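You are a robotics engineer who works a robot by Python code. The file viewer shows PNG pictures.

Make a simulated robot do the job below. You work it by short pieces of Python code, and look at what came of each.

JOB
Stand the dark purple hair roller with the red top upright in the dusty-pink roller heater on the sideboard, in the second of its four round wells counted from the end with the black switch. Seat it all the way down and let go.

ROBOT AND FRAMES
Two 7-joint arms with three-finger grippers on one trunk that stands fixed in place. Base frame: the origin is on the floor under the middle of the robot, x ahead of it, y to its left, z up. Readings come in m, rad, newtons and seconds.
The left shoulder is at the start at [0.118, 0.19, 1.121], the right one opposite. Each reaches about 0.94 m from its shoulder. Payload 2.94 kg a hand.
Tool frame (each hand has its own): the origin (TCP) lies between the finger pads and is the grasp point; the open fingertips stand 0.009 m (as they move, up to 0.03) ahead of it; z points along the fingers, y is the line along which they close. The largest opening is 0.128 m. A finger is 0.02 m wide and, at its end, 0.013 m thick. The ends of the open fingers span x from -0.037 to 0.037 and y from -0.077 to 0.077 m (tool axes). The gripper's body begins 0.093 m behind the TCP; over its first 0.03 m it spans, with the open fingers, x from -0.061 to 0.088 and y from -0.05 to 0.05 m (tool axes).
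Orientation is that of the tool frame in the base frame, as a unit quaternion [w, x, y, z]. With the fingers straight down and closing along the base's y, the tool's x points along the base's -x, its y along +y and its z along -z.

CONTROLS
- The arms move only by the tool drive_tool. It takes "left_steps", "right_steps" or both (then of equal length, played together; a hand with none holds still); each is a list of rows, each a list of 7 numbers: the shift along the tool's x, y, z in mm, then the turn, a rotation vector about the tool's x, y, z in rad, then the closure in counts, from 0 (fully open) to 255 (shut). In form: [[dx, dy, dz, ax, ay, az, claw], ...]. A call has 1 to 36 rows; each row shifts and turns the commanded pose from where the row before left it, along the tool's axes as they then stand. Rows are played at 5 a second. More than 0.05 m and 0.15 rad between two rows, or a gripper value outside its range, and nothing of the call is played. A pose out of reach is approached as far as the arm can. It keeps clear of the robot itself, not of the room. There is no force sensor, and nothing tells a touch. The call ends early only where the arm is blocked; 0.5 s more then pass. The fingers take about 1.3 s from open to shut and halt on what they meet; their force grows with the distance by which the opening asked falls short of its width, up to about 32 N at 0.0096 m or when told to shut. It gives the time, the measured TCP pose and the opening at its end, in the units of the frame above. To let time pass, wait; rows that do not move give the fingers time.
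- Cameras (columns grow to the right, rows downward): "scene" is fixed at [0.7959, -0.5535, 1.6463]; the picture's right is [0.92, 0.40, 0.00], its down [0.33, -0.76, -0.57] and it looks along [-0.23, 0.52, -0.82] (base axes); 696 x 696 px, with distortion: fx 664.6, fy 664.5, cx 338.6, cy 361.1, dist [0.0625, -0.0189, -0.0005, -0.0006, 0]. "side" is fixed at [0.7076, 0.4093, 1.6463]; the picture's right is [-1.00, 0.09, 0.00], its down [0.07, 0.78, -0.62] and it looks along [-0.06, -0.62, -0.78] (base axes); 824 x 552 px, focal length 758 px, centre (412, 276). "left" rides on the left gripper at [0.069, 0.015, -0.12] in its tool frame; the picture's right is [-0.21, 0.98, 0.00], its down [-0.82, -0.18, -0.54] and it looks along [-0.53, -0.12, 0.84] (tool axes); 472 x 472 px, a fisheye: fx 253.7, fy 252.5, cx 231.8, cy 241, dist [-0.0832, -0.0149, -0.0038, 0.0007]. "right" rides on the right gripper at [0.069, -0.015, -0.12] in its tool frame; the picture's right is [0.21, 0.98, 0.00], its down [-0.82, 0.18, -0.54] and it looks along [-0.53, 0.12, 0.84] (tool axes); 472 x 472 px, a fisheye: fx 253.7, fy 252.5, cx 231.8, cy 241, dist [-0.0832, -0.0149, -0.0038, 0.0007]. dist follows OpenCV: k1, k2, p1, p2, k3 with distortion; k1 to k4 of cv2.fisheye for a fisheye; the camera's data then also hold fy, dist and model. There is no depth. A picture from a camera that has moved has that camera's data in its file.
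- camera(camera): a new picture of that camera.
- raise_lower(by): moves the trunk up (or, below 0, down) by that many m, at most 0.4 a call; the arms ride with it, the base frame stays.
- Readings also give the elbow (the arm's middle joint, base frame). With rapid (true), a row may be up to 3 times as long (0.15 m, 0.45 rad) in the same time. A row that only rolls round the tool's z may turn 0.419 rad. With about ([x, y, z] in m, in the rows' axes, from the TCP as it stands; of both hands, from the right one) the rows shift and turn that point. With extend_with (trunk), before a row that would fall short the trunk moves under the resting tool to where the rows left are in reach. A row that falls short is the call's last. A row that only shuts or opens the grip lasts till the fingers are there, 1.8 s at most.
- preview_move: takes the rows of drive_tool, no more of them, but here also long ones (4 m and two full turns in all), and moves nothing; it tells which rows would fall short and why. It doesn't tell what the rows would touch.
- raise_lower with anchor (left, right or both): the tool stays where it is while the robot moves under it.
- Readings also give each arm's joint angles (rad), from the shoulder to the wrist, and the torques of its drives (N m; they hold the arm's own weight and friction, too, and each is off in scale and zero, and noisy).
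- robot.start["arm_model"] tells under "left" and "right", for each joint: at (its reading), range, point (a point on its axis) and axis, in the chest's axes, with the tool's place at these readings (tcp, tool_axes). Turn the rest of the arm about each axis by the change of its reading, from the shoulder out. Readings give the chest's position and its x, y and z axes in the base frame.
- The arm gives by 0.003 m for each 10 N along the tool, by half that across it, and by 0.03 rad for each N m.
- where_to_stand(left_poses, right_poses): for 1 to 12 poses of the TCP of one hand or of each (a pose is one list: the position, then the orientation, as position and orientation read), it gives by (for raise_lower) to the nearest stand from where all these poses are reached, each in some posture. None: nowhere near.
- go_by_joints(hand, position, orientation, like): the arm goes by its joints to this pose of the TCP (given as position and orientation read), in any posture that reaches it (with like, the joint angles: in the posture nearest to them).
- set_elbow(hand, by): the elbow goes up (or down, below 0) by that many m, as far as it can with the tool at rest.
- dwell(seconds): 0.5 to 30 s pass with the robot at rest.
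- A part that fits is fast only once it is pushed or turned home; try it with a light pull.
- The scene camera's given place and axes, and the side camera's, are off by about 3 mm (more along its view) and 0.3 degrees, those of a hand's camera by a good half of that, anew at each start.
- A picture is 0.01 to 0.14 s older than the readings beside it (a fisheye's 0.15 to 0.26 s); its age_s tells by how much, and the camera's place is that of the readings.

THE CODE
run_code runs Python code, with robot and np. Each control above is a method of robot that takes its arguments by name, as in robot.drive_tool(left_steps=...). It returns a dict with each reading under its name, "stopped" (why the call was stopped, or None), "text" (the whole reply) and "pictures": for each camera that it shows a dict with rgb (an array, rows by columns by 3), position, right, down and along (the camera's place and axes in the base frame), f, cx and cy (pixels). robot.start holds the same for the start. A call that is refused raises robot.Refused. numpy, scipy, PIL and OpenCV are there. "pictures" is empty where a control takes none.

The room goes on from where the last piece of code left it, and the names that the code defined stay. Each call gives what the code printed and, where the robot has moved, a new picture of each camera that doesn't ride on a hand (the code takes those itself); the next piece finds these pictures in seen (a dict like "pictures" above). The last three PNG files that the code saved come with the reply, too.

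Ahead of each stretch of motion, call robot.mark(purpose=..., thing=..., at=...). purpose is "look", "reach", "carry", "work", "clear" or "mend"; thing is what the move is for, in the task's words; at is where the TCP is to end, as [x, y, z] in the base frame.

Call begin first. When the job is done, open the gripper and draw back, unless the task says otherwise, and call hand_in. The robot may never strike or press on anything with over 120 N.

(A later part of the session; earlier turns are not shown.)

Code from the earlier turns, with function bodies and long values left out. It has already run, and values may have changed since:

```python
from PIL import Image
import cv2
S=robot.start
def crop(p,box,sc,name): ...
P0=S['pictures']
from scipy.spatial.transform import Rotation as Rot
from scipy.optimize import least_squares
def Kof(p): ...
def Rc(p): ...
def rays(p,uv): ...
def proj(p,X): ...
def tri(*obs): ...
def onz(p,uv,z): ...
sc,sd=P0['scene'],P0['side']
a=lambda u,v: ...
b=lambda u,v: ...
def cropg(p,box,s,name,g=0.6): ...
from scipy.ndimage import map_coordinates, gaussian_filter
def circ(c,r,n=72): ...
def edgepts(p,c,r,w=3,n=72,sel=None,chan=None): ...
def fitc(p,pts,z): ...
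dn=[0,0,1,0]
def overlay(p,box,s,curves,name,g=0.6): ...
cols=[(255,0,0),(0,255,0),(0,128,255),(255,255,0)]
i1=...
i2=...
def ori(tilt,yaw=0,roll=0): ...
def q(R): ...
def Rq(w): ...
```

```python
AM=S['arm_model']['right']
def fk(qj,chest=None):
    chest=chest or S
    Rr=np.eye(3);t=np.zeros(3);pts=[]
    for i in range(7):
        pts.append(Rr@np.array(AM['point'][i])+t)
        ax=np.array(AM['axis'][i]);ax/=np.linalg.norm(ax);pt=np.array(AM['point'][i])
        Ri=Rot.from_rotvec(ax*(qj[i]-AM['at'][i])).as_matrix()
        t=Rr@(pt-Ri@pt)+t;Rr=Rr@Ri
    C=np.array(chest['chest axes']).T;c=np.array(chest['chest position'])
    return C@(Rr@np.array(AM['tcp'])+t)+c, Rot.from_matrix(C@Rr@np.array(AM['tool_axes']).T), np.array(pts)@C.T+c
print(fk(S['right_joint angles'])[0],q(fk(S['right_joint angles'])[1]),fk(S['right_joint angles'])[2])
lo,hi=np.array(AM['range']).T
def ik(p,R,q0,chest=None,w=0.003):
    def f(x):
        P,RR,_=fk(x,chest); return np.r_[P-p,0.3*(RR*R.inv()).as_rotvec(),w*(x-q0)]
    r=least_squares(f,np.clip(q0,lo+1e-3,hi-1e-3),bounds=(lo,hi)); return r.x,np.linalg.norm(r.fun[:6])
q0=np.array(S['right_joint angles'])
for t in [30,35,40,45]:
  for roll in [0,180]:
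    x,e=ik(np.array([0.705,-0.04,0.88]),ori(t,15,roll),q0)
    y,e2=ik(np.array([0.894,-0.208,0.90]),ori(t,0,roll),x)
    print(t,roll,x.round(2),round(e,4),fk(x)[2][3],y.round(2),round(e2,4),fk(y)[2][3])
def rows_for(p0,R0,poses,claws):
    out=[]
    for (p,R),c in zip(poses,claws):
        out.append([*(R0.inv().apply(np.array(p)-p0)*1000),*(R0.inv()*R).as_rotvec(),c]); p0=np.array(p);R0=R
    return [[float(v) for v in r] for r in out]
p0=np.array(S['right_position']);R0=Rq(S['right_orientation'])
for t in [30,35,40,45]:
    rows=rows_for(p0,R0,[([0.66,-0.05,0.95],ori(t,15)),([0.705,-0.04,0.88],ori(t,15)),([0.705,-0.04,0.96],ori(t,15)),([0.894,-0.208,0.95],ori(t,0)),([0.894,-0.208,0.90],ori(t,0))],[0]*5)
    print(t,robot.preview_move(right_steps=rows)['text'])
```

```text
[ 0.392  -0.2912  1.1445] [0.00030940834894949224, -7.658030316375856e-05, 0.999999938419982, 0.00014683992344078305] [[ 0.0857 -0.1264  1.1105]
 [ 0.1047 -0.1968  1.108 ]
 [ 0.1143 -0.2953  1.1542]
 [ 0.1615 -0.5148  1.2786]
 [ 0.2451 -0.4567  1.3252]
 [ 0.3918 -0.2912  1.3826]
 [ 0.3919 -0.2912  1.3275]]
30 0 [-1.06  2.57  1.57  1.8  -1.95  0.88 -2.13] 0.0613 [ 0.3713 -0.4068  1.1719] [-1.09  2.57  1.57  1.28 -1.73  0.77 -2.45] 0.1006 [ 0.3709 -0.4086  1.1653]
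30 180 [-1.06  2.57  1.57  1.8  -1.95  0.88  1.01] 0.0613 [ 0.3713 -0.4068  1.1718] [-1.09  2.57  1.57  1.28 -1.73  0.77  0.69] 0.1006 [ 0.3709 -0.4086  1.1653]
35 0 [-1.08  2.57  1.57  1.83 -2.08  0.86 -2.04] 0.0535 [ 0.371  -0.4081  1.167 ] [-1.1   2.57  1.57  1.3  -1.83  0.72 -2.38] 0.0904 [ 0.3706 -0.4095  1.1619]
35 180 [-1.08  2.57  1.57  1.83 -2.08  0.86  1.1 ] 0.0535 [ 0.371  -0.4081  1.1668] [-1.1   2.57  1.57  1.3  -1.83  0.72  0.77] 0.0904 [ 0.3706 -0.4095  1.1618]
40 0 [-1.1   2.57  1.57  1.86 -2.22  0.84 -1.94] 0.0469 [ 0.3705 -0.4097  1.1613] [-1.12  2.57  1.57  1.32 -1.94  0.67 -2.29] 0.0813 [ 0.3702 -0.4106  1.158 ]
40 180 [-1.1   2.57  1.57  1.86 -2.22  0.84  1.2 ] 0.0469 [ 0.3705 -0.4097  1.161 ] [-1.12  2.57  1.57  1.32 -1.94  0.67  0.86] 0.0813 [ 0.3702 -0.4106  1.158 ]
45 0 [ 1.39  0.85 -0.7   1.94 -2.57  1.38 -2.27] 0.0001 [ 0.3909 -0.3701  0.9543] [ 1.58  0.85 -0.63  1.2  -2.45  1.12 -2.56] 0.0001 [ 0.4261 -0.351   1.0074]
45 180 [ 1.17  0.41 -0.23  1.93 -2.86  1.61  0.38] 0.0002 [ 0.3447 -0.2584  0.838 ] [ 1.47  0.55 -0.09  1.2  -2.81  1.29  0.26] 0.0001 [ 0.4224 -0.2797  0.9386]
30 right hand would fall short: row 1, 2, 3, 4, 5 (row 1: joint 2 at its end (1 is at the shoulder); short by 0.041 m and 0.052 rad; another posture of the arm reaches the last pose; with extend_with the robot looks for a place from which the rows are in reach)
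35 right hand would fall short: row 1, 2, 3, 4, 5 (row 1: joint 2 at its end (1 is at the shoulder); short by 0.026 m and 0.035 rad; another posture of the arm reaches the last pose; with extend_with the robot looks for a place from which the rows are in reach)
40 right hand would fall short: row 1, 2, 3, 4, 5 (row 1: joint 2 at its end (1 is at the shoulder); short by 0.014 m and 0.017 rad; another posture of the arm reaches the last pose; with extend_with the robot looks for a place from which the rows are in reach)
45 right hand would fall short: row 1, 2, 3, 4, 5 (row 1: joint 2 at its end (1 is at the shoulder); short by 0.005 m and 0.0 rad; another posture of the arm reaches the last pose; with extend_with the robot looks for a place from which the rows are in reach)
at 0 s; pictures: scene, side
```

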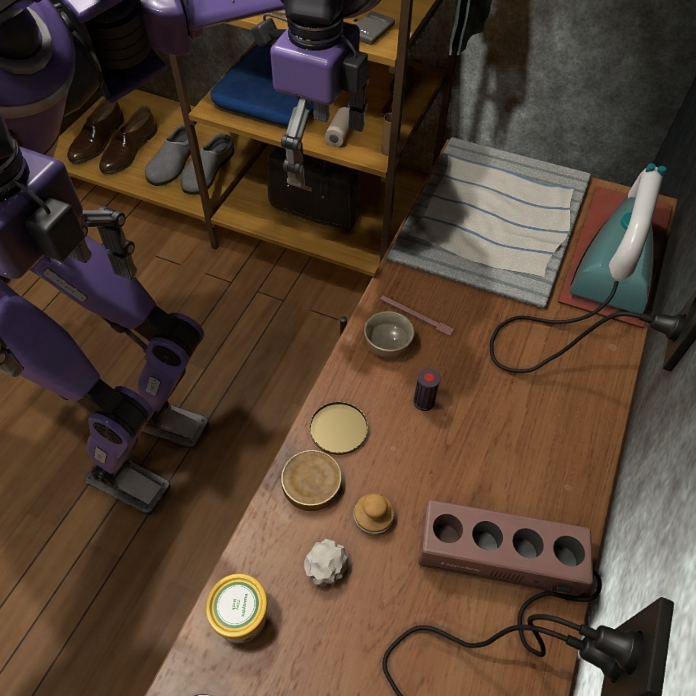

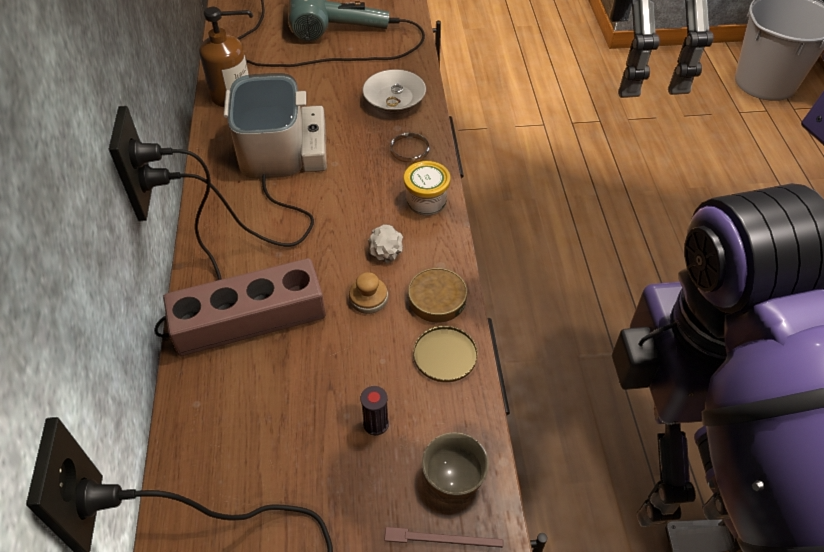

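```python
qn=np.array([1.5,0.8,-0.6,1.5,-2.3,1.3,-2.3])
for t in [10,15,20,25,30,35,40,45,50]:
    x,e=ik(np.array([0.705,-0.04,0.88]),ori(t,15,0),qn)
    y,e2=ik(np.array([0.894,-0.208,0.90]),ori(t,0,0),x)
    z,e3=ik(np.array([0.894,-0.208,0.95]),ori(t,0,0),y)
    print(t,x.round(2),round(e,4),y.round(2),round(e2,4),z.round(2),round(e3,4))
print([m for m in dir(robot) if not m.startswith('_')])
for t in [30,35,40,45,50]:
  for yaw in [0,15]:
    print(t,yaw,robot.where_to_stand(right_poses=[[0.894,-0.208,0.90]+q(ori(t,yaw))])['text'],robot.where_to_stand(right_poses=[[0.705,-0.04,0.88]+q(ori(t,yaw))])['text'])
```

```text
10 [ 1.69  0.71 -0.73  1.45 -2.07  1.77 -2.49] 0.0 [ 2.09  0.62 -1.27  0.29 -1.64  1.36 -3.  ] 0.0261 [ 2.17  0.64 -1.35  0.29 -1.57  1.41 -3.  ] 0.0278
15 [ 1.66  0.74 -0.73  1.54 -2.11  1.71 -2.45] 0.0 [ 2.07  0.62 -1.19  0.3  -1.73  1.31 -3.  ] 0.0103 [ 2.16  0.64 -1.32  0.3  -1.6   1.36 -3.  ] 0.0118
20 [ 1.62  0.78 -0.73  1.62 -2.16  1.65 -2.42] 0.0 [ 1.95  0.65 -0.73  0.49 -2.16  1.36 -2.94] 0.0003 [ 2.03  0.65 -0.73  0.45 -2.16  1.42 -2.97] 0.0
25 [ 1.58  0.8  -0.73  1.7  -2.22  1.59 -2.38] 0.0 [ 1.85  0.73 -0.71  0.73 -2.2   1.33 -2.83] 0.0002 [ 1.92  0.74 -0.7   0.72 -2.19  1.4  -2.84] 0.0
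30 [ 1.54  0.82 -0.73  1.77 -2.29  1.54 -2.35] 0.0 [ 1.77  0.77 -0.69  0.89 -2.25  1.29 -2.75] 0.0001 [ 1.84  0.79 -0.68  0.89 -2.23  1.36 -2.76] 0.0
35 [ 1.5   0.84 -0.72  1.84 -2.37  1.48 -2.32] 0.0 [ 1.71  0.81 -0.67  1.02 -2.3   1.23 -2.68] 0.0001 [ 1.77  0.83 -0.66  1.02 -2.28  1.31 -2.69] 0.0
40 [ 1.45  0.86 -0.72  1.89 -2.46  1.43 -2.29] 0.0 [ 1.65  0.84 -0.66  1.12 -2.36  1.17 -2.62] 0.0001 [ 1.71  0.86 -0.64  1.13 -2.33  1.25 -2.63] 0.0
45 [ 1.4   0.86 -0.71  1.94 -2.56  1.37 -2.26] 0.0 [ 1.59  0.86 -0.64  1.2  -2.44  1.11 -2.55] 0.0001 [ 1.65  0.88 -0.63  1.22 -2.4   1.19 -2.58] 0.0
50 [ 1.35  0.86 -0.7   1.98 -2.67  1.32 -2.24] 0.0 [ 1.54  0.87 -0.63  1.27 -2.52  1.05 -2.49] 0.0001 [ 1.6   0.9  -0.61  1.29 -2.48  1.12 -2.52] 0.0
['Refused', 'start']
30 0 by: -0.1 by: 0.0
30 15 by: -0.1 by: 0.0
35 0 by: -0.1 by: 0.0
35 15 by: -0.1 by: 0.0
40 0 by: -0.1 by: 0.0
40 15 by: -0.1 by: 0.0
45 0 by: -0.2 by: 0.0
45 15 by: -0.2 by: 0.0
50 0 by: -0.2 by: 0.0
50 15 by: -0.2 by: 0.0
at 0 s; pictures: scene, side
```

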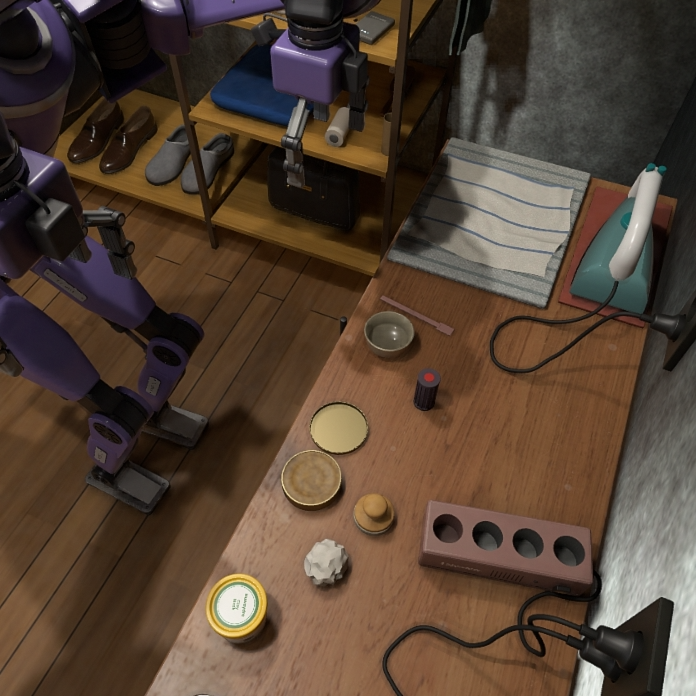

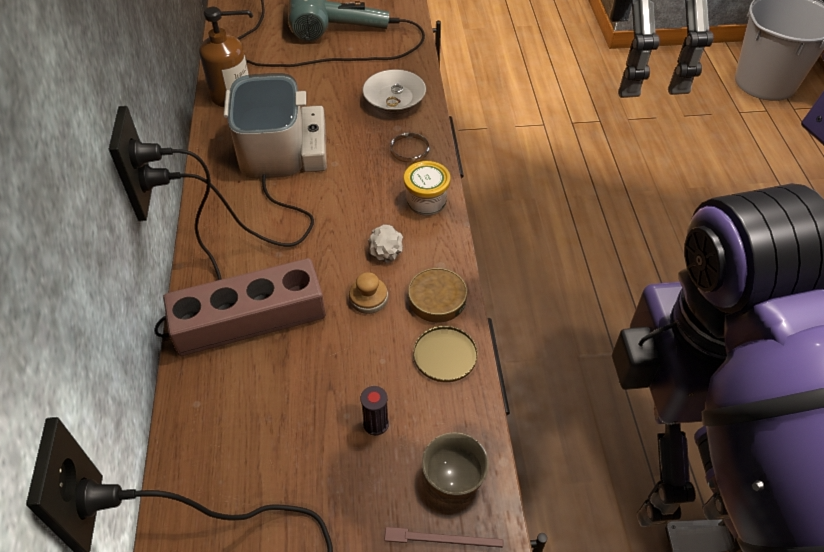

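```python
TH,YAW,ROLL=35,10,12.6
Rg=ori(TH,YAW,ROLL)
ct=np.array([0.0135,0,0.019])
top=np.array([0.7088,-0.0372,0.8639]); well=np.array([0.8957,-0.2081,0.8544])
pg=top-[0,0,0.009]-Rg.apply(ct)
pp=well+[0,0,0.030-0.009]-Rg.apply(ct)
w1=pg-0.13*Rg.apply([0,0,1])
print(pg,pp,w1)
for nm,p in [('w1',w1),('pg',pg),('over',pp+[0,0,.05]),('pp',pp)]:
    x,e=ik(p,Rg,np.array([1.5,0.95,-0.75,1.6,-2.2,1.4,-2.3])); print(nm,x.round(2),round(e,4),fk(x)[2][3])
x1,_=ik(w1,Rg,np.array([1.5,1.0,-0.8,2.0,-2.2,1.4,-2.3]))
print(x1)
for s in np.linspace(0,1,11):
    P,R,pts=fk(q0+(x1-q0)*s); print(round(s,1),P,R.apply([0,0,1]),pts[3],pts[5])
```

```text
[ 0.7092 -0.0401  0.878 ] [ 0.8961 -0.211   0.8985] [ 0.6358 -0.0531  0.9845]
w1 [ 1.64  0.94 -0.67  2.09 -2.2   1.75 -1.86] 0.0 [ 0.4234 -0.3732  1.0384]
pg [ 1.53  0.83 -0.77  1.82 -2.4   1.51 -2.  ] 0.0 [ 0.4182 -0.3496  0.9854]
over [ 1.78  0.87 -0.69  0.99 -2.12  1.24 -2.69] 0.0001 [ 0.4487 -0.3358  1.0676]
pp [ 1.71  0.85 -0.7   0.98 -2.14  1.16 -2.69] 0.0001 [ 0.4437 -0.3364  1.0437]
[ 1.6616  0.9671 -0.7027  2.0867 -2.1841  1.7253 -1.8457]
0.0 [ 0.392  -0.2912  1.1445] [ 0.0006  0.0003 -1.    ] [ 0.1615 -0.5148  1.2786] [ 0.3918 -0.2912  1.3826]
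0.1 [ 0.4206 -0.306   1.1211] [ 0.0553  0.024  -0.9982] [ 0.1764 -0.5287  1.2431] [ 0.4074 -0.3116  1.3587]
0.2 [ 0.45   -0.3124  1.0957] [ 0.1044  0.0409 -0.9937] [ 0.1959 -0.5365  1.2081] [ 0.4251 -0.3222  1.3322]
0.3 [ 0.4799 -0.3099  1.0699] [ 0.1504  0.052  -0.9873] [ 0.2195 -0.5378  1.1746] [ 0.444  -0.3222  1.3049]
0.4 [ 0.5098 -0.2979  1.0452] [ 0.1956  0.0582 -0.979 ] [ 0.2465 -0.5326  1.1436] [ 0.4632 -0.3118  1.2782]
0.5 [ 0.539  -0.2766  1.0231] [ 0.2428  0.0608 -0.9682] [ 0.2759 -0.5209  1.116 ] [ 0.4811 -0.2911  1.2535]
0.6 [ 0.5665 -0.2464  1.0048] [ 0.2943  0.0617 -0.9537] [ 0.3068 -0.503   1.0926] [ 0.4964 -0.2611  1.2318]
0.7 [ 0.5912 -0.2079  0.9913] [ 0.3521  0.063  -0.9338] [ 0.3381 -0.4792  1.0738] [ 0.5074 -0.2229  1.2136]
0.8 [ 0.6119 -0.1621  0.9833] [ 0.4169  0.0676 -0.9064] [ 0.3687 -0.4499  1.06  ] [ 0.5126 -0.1782  1.199 ]
0.9 [ 0.6272 -0.1101  0.9811] [ 0.4885  0.0787 -0.869 ] [ 0.3974 -0.4158  1.0513] [ 0.5109 -0.1288  1.1879]
1.0 [ 0.6358 -0.0531  0.9845] [ 0.5649  0.0997 -0.8192] [ 0.4232 -0.3775  1.0477] [ 0.5013 -0.0768  1.1795]
at 0 s; pictures: none, as the robot has not moved
```

```python
LOG=[]
def state(r):
    return np.array(r['right_position']),Rq(r['right_orientation'])
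def show(r):
    print({k:r[k] for k in ['stopped','time_s','right_position','right_orientation','right_width','right_joint angles','right_joint torques','right_elbow','chest position']})
robot.mark(purpose='reach',thing='dark purple hair roller with the red top',at=[float(v) for v in pg])
r=robot.go_by_joints(hand='right',position=[float(v) for v in w1],orientation=q(Rg),like=[float(v) for v in x1])
show(r)
cur=r
h=robot.camera(camera='right'); H1=h['pictures']['right']; LOG.append((h,H1))
Image.fromarray(H1['rgb']).resize((1180,1180),Image.BICUBIC).save('a.png')
p0,R0=state(r)
rows=rows_for(p0,R0,[(pg,Rg),(pg+[0,0,0.07],Rg),(pp+[0,0,0.05],Rg),(pp,Rg)],[0]*4)
print(robot.preview_move(right_steps=rows)['text'])
```

```text
{'stopped': None, 'time_s': 2.9, 'right_position': [0.6358, -0.0525, 0.9847], 'right_orientation': [0.293, 0.021, 0.954, 0.059], 'right_width': 0.1281, 'right_joint angles': [1.662, 0.963, -0.695, 2.086, -2.18, 1.733, -1.848], 'right_joint torques': [25.0, 8.06, 10.25, 1.65, -0.75, -0.54, 0.05], 'right_elbow': [0.4255, -0.3761, 1.0444], 'chest position': [0.0698, -0.0005, 1.1188]}
every row is in reach
at 3 s; pictures: scene, side, a.png
```

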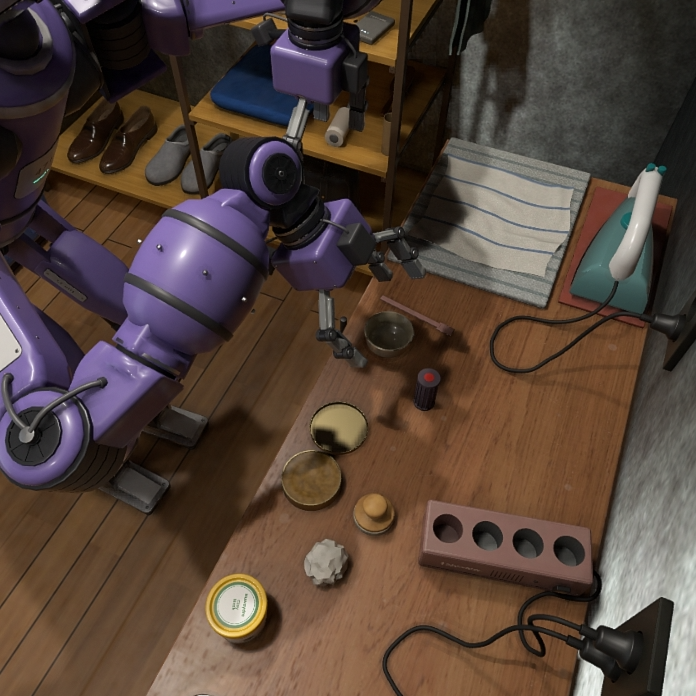

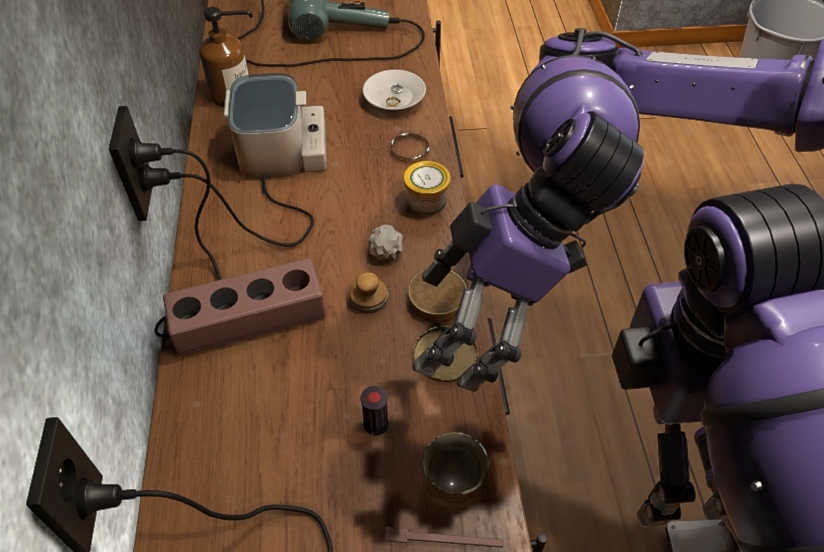

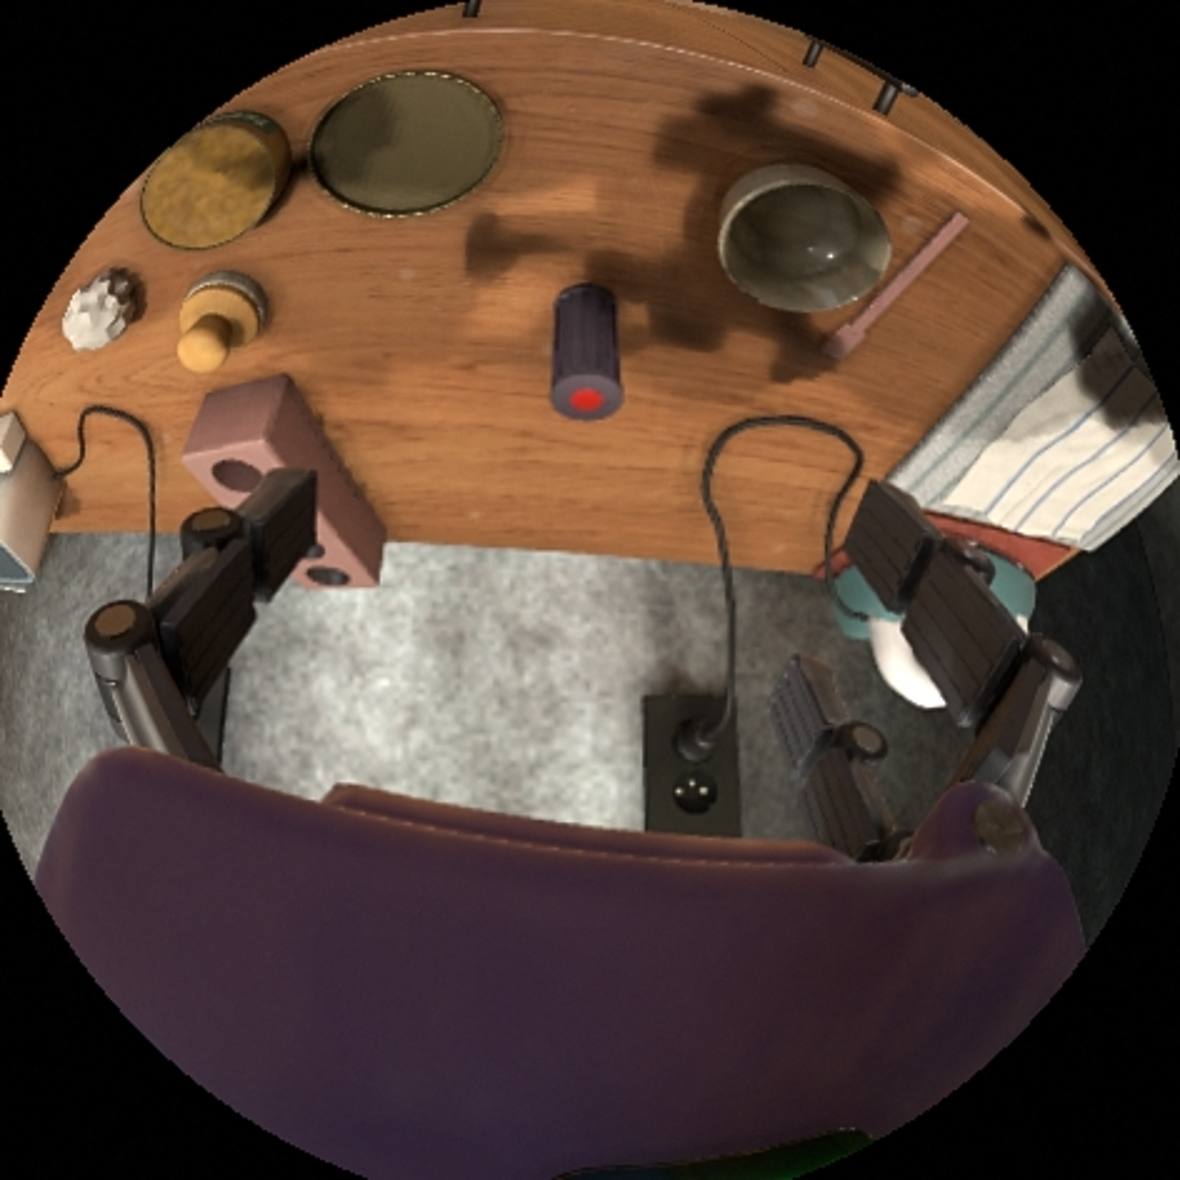

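```python
def line(p0,R0,p1,R1,n,c0,c1,ease=True):
    s=np.arange(1,n+1)/n
    if ease: s=0.5*s+0.5*(1-np.cos(np.pi*s))/2
    dr=(R0.inv()*R1).as_rotvec()
    poses=[(p0+(p1-p0)*k,R0*Rot.from_rotvec(dr*k)) for k in s]
    cl=[int(round(c0+(c1-c0)*min(1,(i+1)/max(1,n-2)))) for i in range(n)]
    return poses,cl
def snap(name='a.png'):
    h=robot.camera(camera='right'); H=h['pictures']['right']; LOG.append((h,H))
    Image.fromarray((255*(H['rgb']/255.)**0.7).astype(np.uint8)).resize((1180,1180),Image.BICUBIC).save(name)
    return h,H
F1=dict(seen)
w2=pg-0.05*Rg.apply([0,0,1])
p0,R0=state(cur)
poses,cl=line(p0,R0,w2,Rg,7,0,155)
cur=robot.drive_tool(right_steps=rows_for(p0,R0,poses,cl)); show(cur); print(w2,q(Rg))
h2,H2=snap()
```

```text
{'stopped': None, 'time_s': 4.7, 'right_position': [0.6802, -0.0463, 0.9189], 'right_orientation': [0.296, 0.022, 0.953, 0.059], 'right_width': 0.0505, 'right_joint angles': [1.595, 0.918, -0.782, 1.941, -2.306, 1.571, -1.915], 'right_joint torques': [26.32, 8.41, 10.69, 2.86, -0.73, -0.58, 0.04], 'right_elbow': [0.4194, -0.3692, 1.0156], 'chest position': [0.0699, -0.0005, 1.1188]}
[ 0.681  -0.0451  0.919 ] [0.29487651490386907, 0.02163729459564091, 0.9534714728963196, 0.05892214196422589]
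at 5 s; pictures: scene, side, a.png
```

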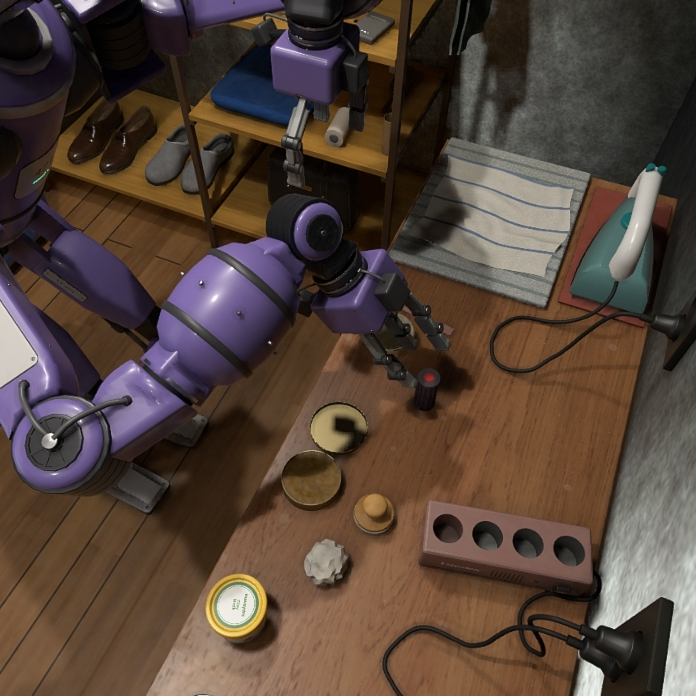

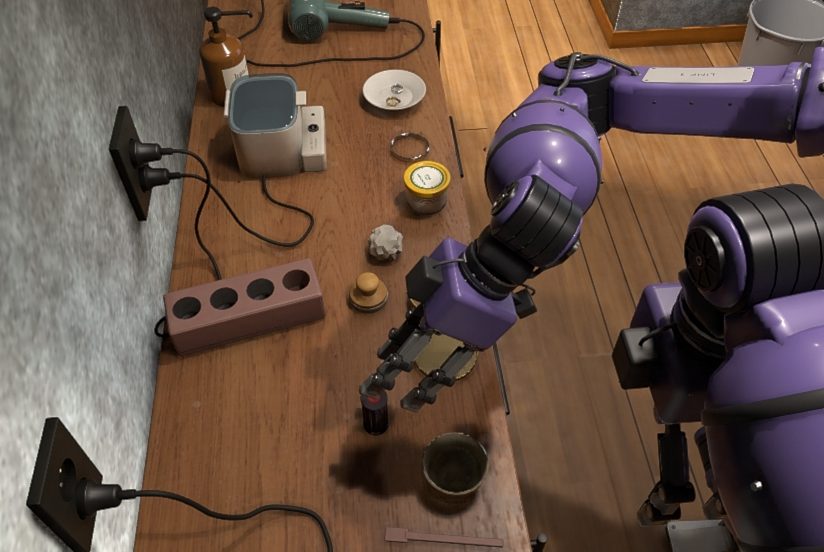

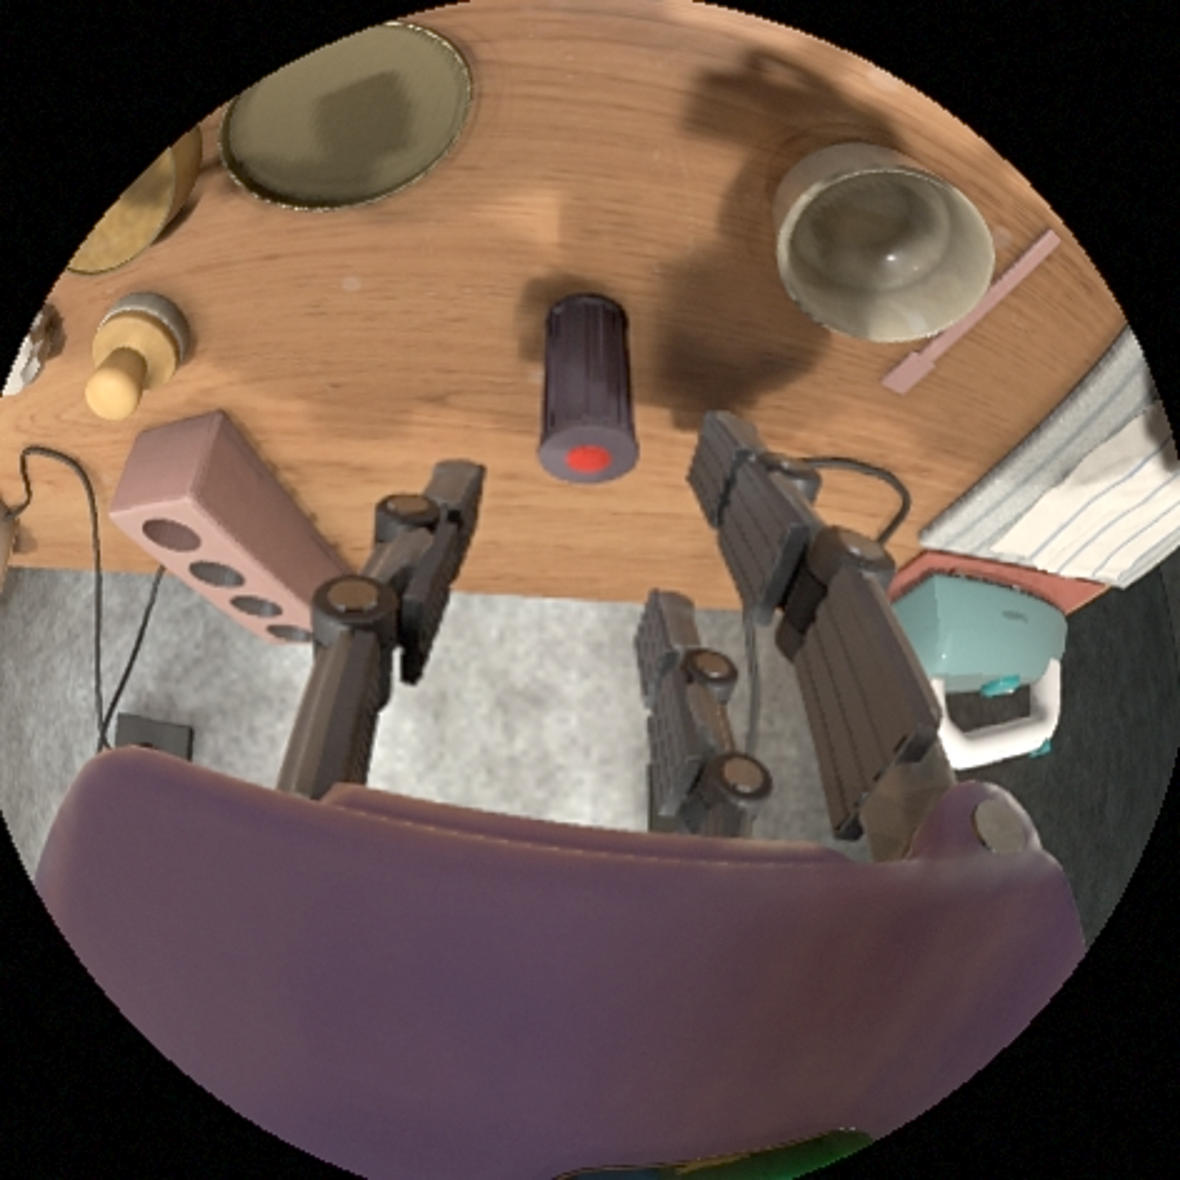

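```python
F2=dict(seen)
def seg(A,B,n=12): return np.linspace(A,B,n)
def padcurves(r,ztip,L=0.025):
    p,R=state(r); w=r['right_width']; out=[]
    for x0,x1,y in [(-0.01,0.01,-w/2),(0.017,0.037,w/2),(-0.037,-0.017,w/2)]:
        c=[np.array(v) for v in [(x0,y,ztip),(x1,y,ztip),(x1,y,ztip-L),(x0,y,ztip-L)]]
        X=np.vstack([seg(c[i],c[(i+1)%4]) for i in range(4)]); out.append((p+R.apply(X),(0,255,0)))
    return out
def rollc(t,r=0.0158,u=np.array([0,0,1.])): return [(circ(t,r,36),(0,255,255)),(circ(t-[0,0,0.065],r,36),(0,255,255))]
overlay(H2,(150,100,350,320),6,padcurves(h2,0.028)+rollc(top),'a.png')
i1=overlay(F2['scene'],(375,305,465,415),9,padcurves(h2,0.028)+rollc(top),None)
i2=overlay(F2['side'],(350,330,450,440),9,padcurves(h2,0.028)+rollc(top),None)
Image.fromarray(np.hstack([i1,i2])).save('b.png')
def reddot(p,guess,rad=12):
    u,v=np.round(guess).astype(int); I=p['rgb'][v-rad:v+rad+1,u-rad:u+rad+1].astype(float)
    m=I[...,0]-I[...,1]; yy,xx=np.mgrid[v-rad:v+rad+1,u-rad:u+rad+1]
    wgt=np.clip((m-0.45*m.max())/(0.3*m.max()),0,1)
    from scipy.ndimage import label
    lb,n=label(wgt>0); k=lb.flat[np.argmax(m)]; wgt*=lb==k
    return np.array([(wgt*xx).sum(),(wgt*yy).sum()])/wgt.sum()
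obs=[]
for nm,p,rad in [('sc',sc,7),('sd',sd,8),('L0',P0['left'],6),('R0',P0['right'],4),('H1',H1,10),('H2',H2,12)]:
    g=proj(p,top)[0]; uv=reddot(p,g,rad); obs.append((p,uv)); print(nm,g,uv)
print(tri(*obs)); print(tri(*obs[2:])); print(tri(*obs[3:]))
```

```text
Traceback (most recent call last):
  File "code11", line 11, in <module>
    overlay(H2,(150,100,350,320),6,padcurves(h2,0.028)+rollc(top),'a.png')
                                   ~~~~~~~~~^^^^^^^^^^
  File "code11", line 5, in padcurves
    p,R=state(r); w=r['right_width']; out=[]
        ~~~~~^^^
  File "code9", line 4, in state
    return np.array(r['right_position']),Rq(r['right_orientation'])
                    ~^^^^^^^^^^^^^^^^^^
KeyError: 'right_position'
at 5 s; pictures: none, as the robot has not moved
```

```python
print(h2.keys()); r2=cur; r1=r
overlay(H2,(150,100,350,320),6,padcurves(r2,0.028)+rollc(top),'a.png')
i1=overlay(F2['scene'],(375,305,465,415),9,padcurves(r2,0.028)+rollc(top),None)
i2=overlay(F2['side'],(350,330,450,440),9,padcurves(r2,0.028)+rollc(top),None)
Image.fromarray(np.hstack([i1,i2])).save('b.png')
from scipy.ndimage import label
def reddot(p,guess,rad=12):
    u,v=np.round(guess).astype(int); I=p['rgb'][v-rad:v+rad+1,u-rad:u+rad+1].astype(float)
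    m=I[...,0]-I[...,1]; yy,xx=np.mgrid[v-rad:v+rad+1,u-rad:u+rad+1]
    wgt=np.clip((m-0.45*m.max())/(0.3*m.max()),0,1)
    lb,n=label(wgt>0); k=lb.flat[np.argmax(m)]; wgt*=lb==k
    return np.array([(wgt*xx).sum(),(wgt*yy).sum()])/wgt.sum()
obs=[]
for nm,p,rad in [('sc',sc,7),('sd',sd,8),('L0',P0['left'],6),('R0',P0['right'],4),('H1',H1,10),('H2',H2,12)]:
    g=proj(p,top)[0]; uv=reddot(p,g,rad); obs.append((p,uv)); print(nm,g,uv)
print(tri(*obs)); print(tri(*obs[2:])); print(tri(*obs[3:]))
for rr,H in [(S,P0['right']),(r1,H1),(r2,H2)]:
    p,R=state(rr); print(R.inv().apply(H['position']-p),R.inv().apply(Rc(H).T))
```

```text
dict_keys(['stopped', 'text', 'taken', 'pictures'])
sc [430.0024 377.9686] [428.7377 376.8657]
sd [375.788  397.1462] [373.4932 396.6639]
L0 [172.4802 302.5005] [171.2048 303.2756]
R0 [306.5878 303.105 ] [306.2811 302.2148]
H1 [233.6669 158.696 ] [234.2037 159.406 ]
H2 [239.0803 182.399 ] [234.6233 183.2811]
(array([ 0.7086, -0.0384,  0.8648]), [np.float64(0.0022912292913241754), np.float64(0.002960169567025621), np.float64(0.0013823958233731399), np.float64(0.002567692742974869), np.float64(0.0017864187257294849), np.float64(0.002210612583165682)])
(array([ 0.7072, -0.0391,  0.8656]), [np.float64(0.0011216954600328903), np.float64(0.0021938261665399505), np.float64(0.0022229461020426534), np.float64(0.0018760832505241337)])
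(array([ 0.7062, -0.0393,  0.866 ]), [np.float64(0.0018013374901842424), np.float64(0.002434118474398386), np.float64(0.0018956359671978955)])
[ 0.0687 -0.0166 -0.1188] [[ 0.2161  0.9764 -0.0035]
 [-0.8208  0.1797 -0.5421]
 [-0.5287  0.12    0.8403]]
[ 0.071  -0.0153 -0.1197] [[ 0.213   0.9771 -0.0002]
 [-0.8213  0.1789 -0.5417]
 [-0.5293  0.1156  0.8405]]
[ 0.0688 -0.0171 -0.1201] [[ 0.2141  0.9768 -0.0023]
 [-0.8233  0.1792 -0.5386]
 [-0.5257  0.1173  0.8425]]
at 5 s; pictures: a.png, b.png
```

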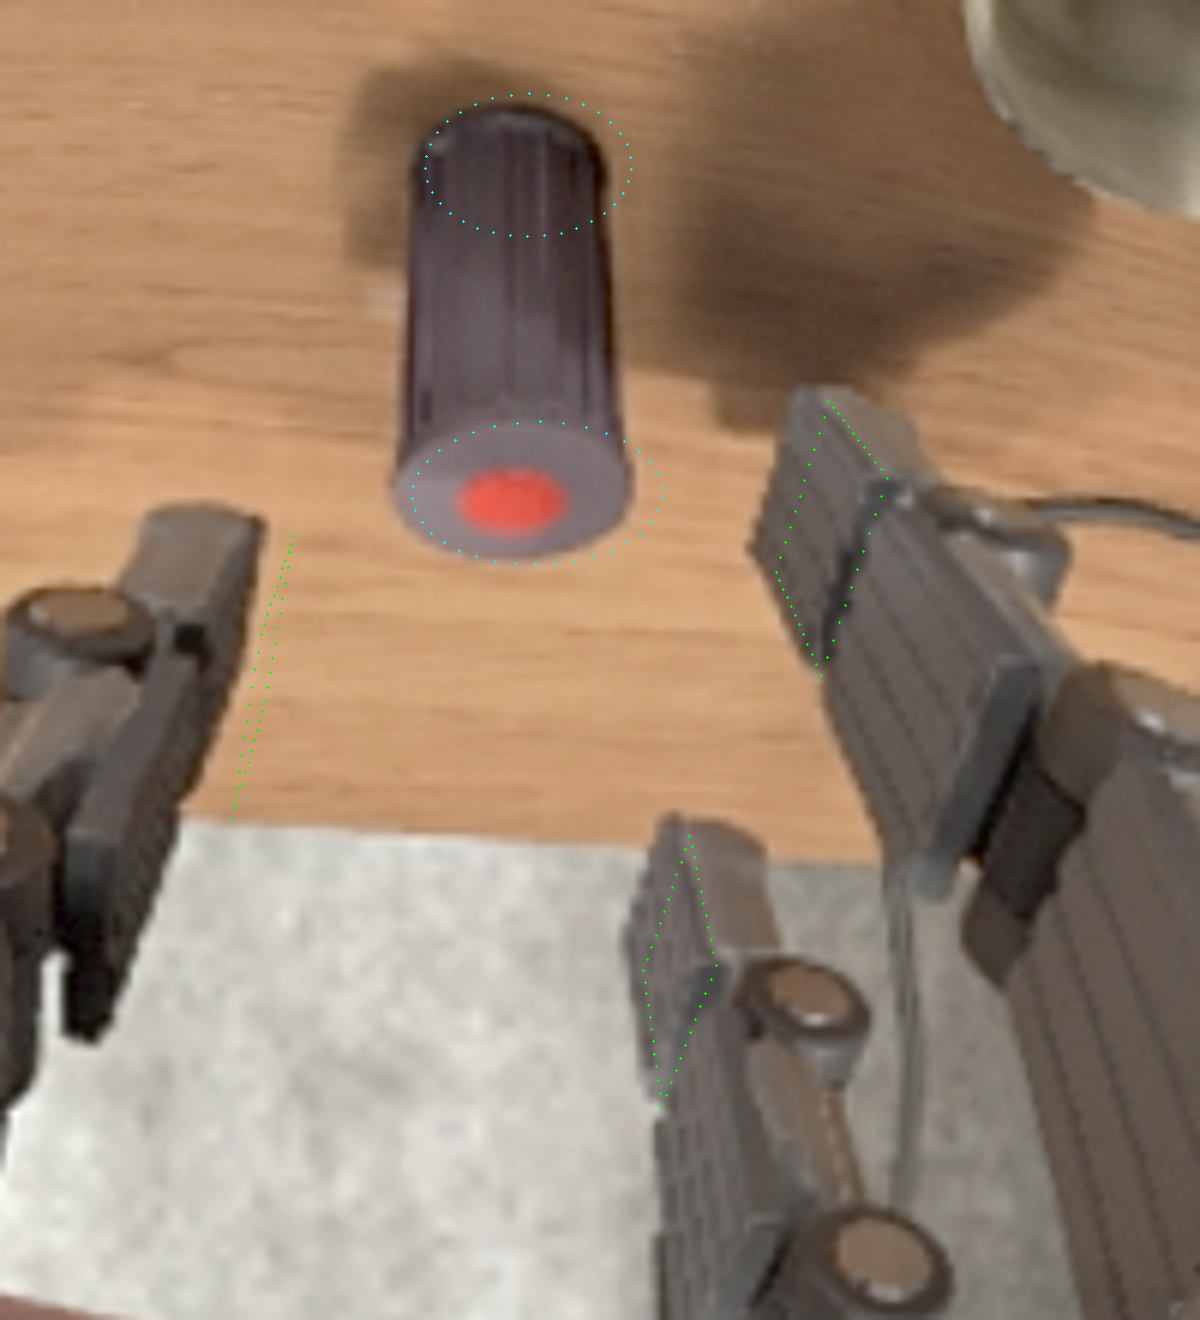

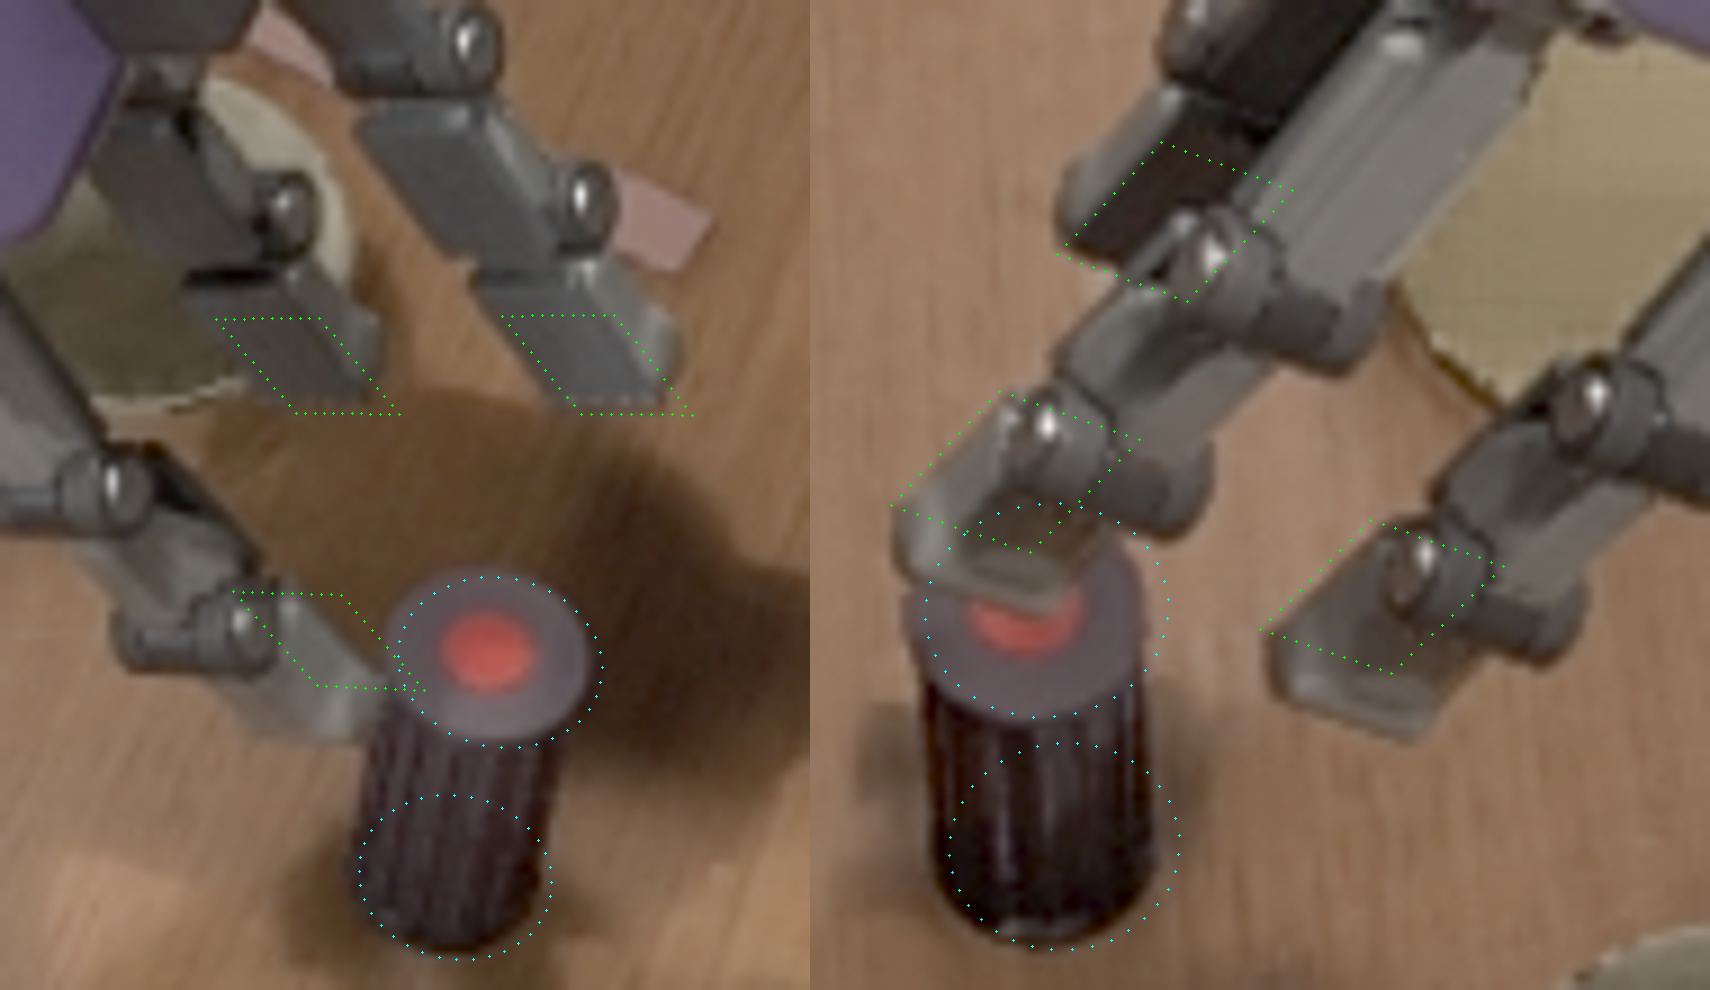

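```python
def zoom(p,box,s,g=0.55,grid=5):
    im=Image.fromarray((255*(p['rgb']/255.)**g).astype(np.uint8)).crop(box)
    im=np.array(im.resize((im.width*s,im.height*s),Image.BICUBIC))
    for u in range((box[0]//grid+1)*grid,box[2],grid):
        for v in range((box[1]//grid+1)*grid,box[3],grid):
            cv2.circle(im,(int((u+.5-box[0])*s),int((v+.5-box[1])*s)),1,(0,255,0),-1)
        if u%10==0: cv2.putText(im,str(u),(int((u+.5-box[0])*s)-14,12),0,0.45,(255,255,0),1)
    for v in range((box[1]//10+1)*10,box[3],10): cv2.putText(im,str(v),(0,int((v+.5-box[1])*s)+4),0,0.45,(255,255,0),1)
    return im
def avg(cam,n=6):
    L=[robot.camera(camera=cam)['pictures'][cam] for _ in range(n)]
    p=dict(L[0]); p['rgb']=np.mean([l['rgb'] for l in L],0).round().astype(np.uint8); 
    print(cam,np.std([l['position'] for l in L],0),np.std([l['rgb'].astype(float) for l in L],0).mean())
    return p
H2a=avg('right')
Image.fromarray(np.hstack([zoom(H2a,(160,175,205,235),12),zoom(H2a,(265,155,310,215),12),zoom(H2a,(245,228,290,288),12)])).save('a.png')
Image.fromarray(np.hstack([zoom(H1,(90,180,135,250),12),zoom(H1,(330,185,380,255),12),zoom(H1,(300,252,345,322),12)])).save('b.png')
```

```text
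right [0. 0. 0.] 3.4447900315288145
at 5 s; pictures: a.png, b.png
```

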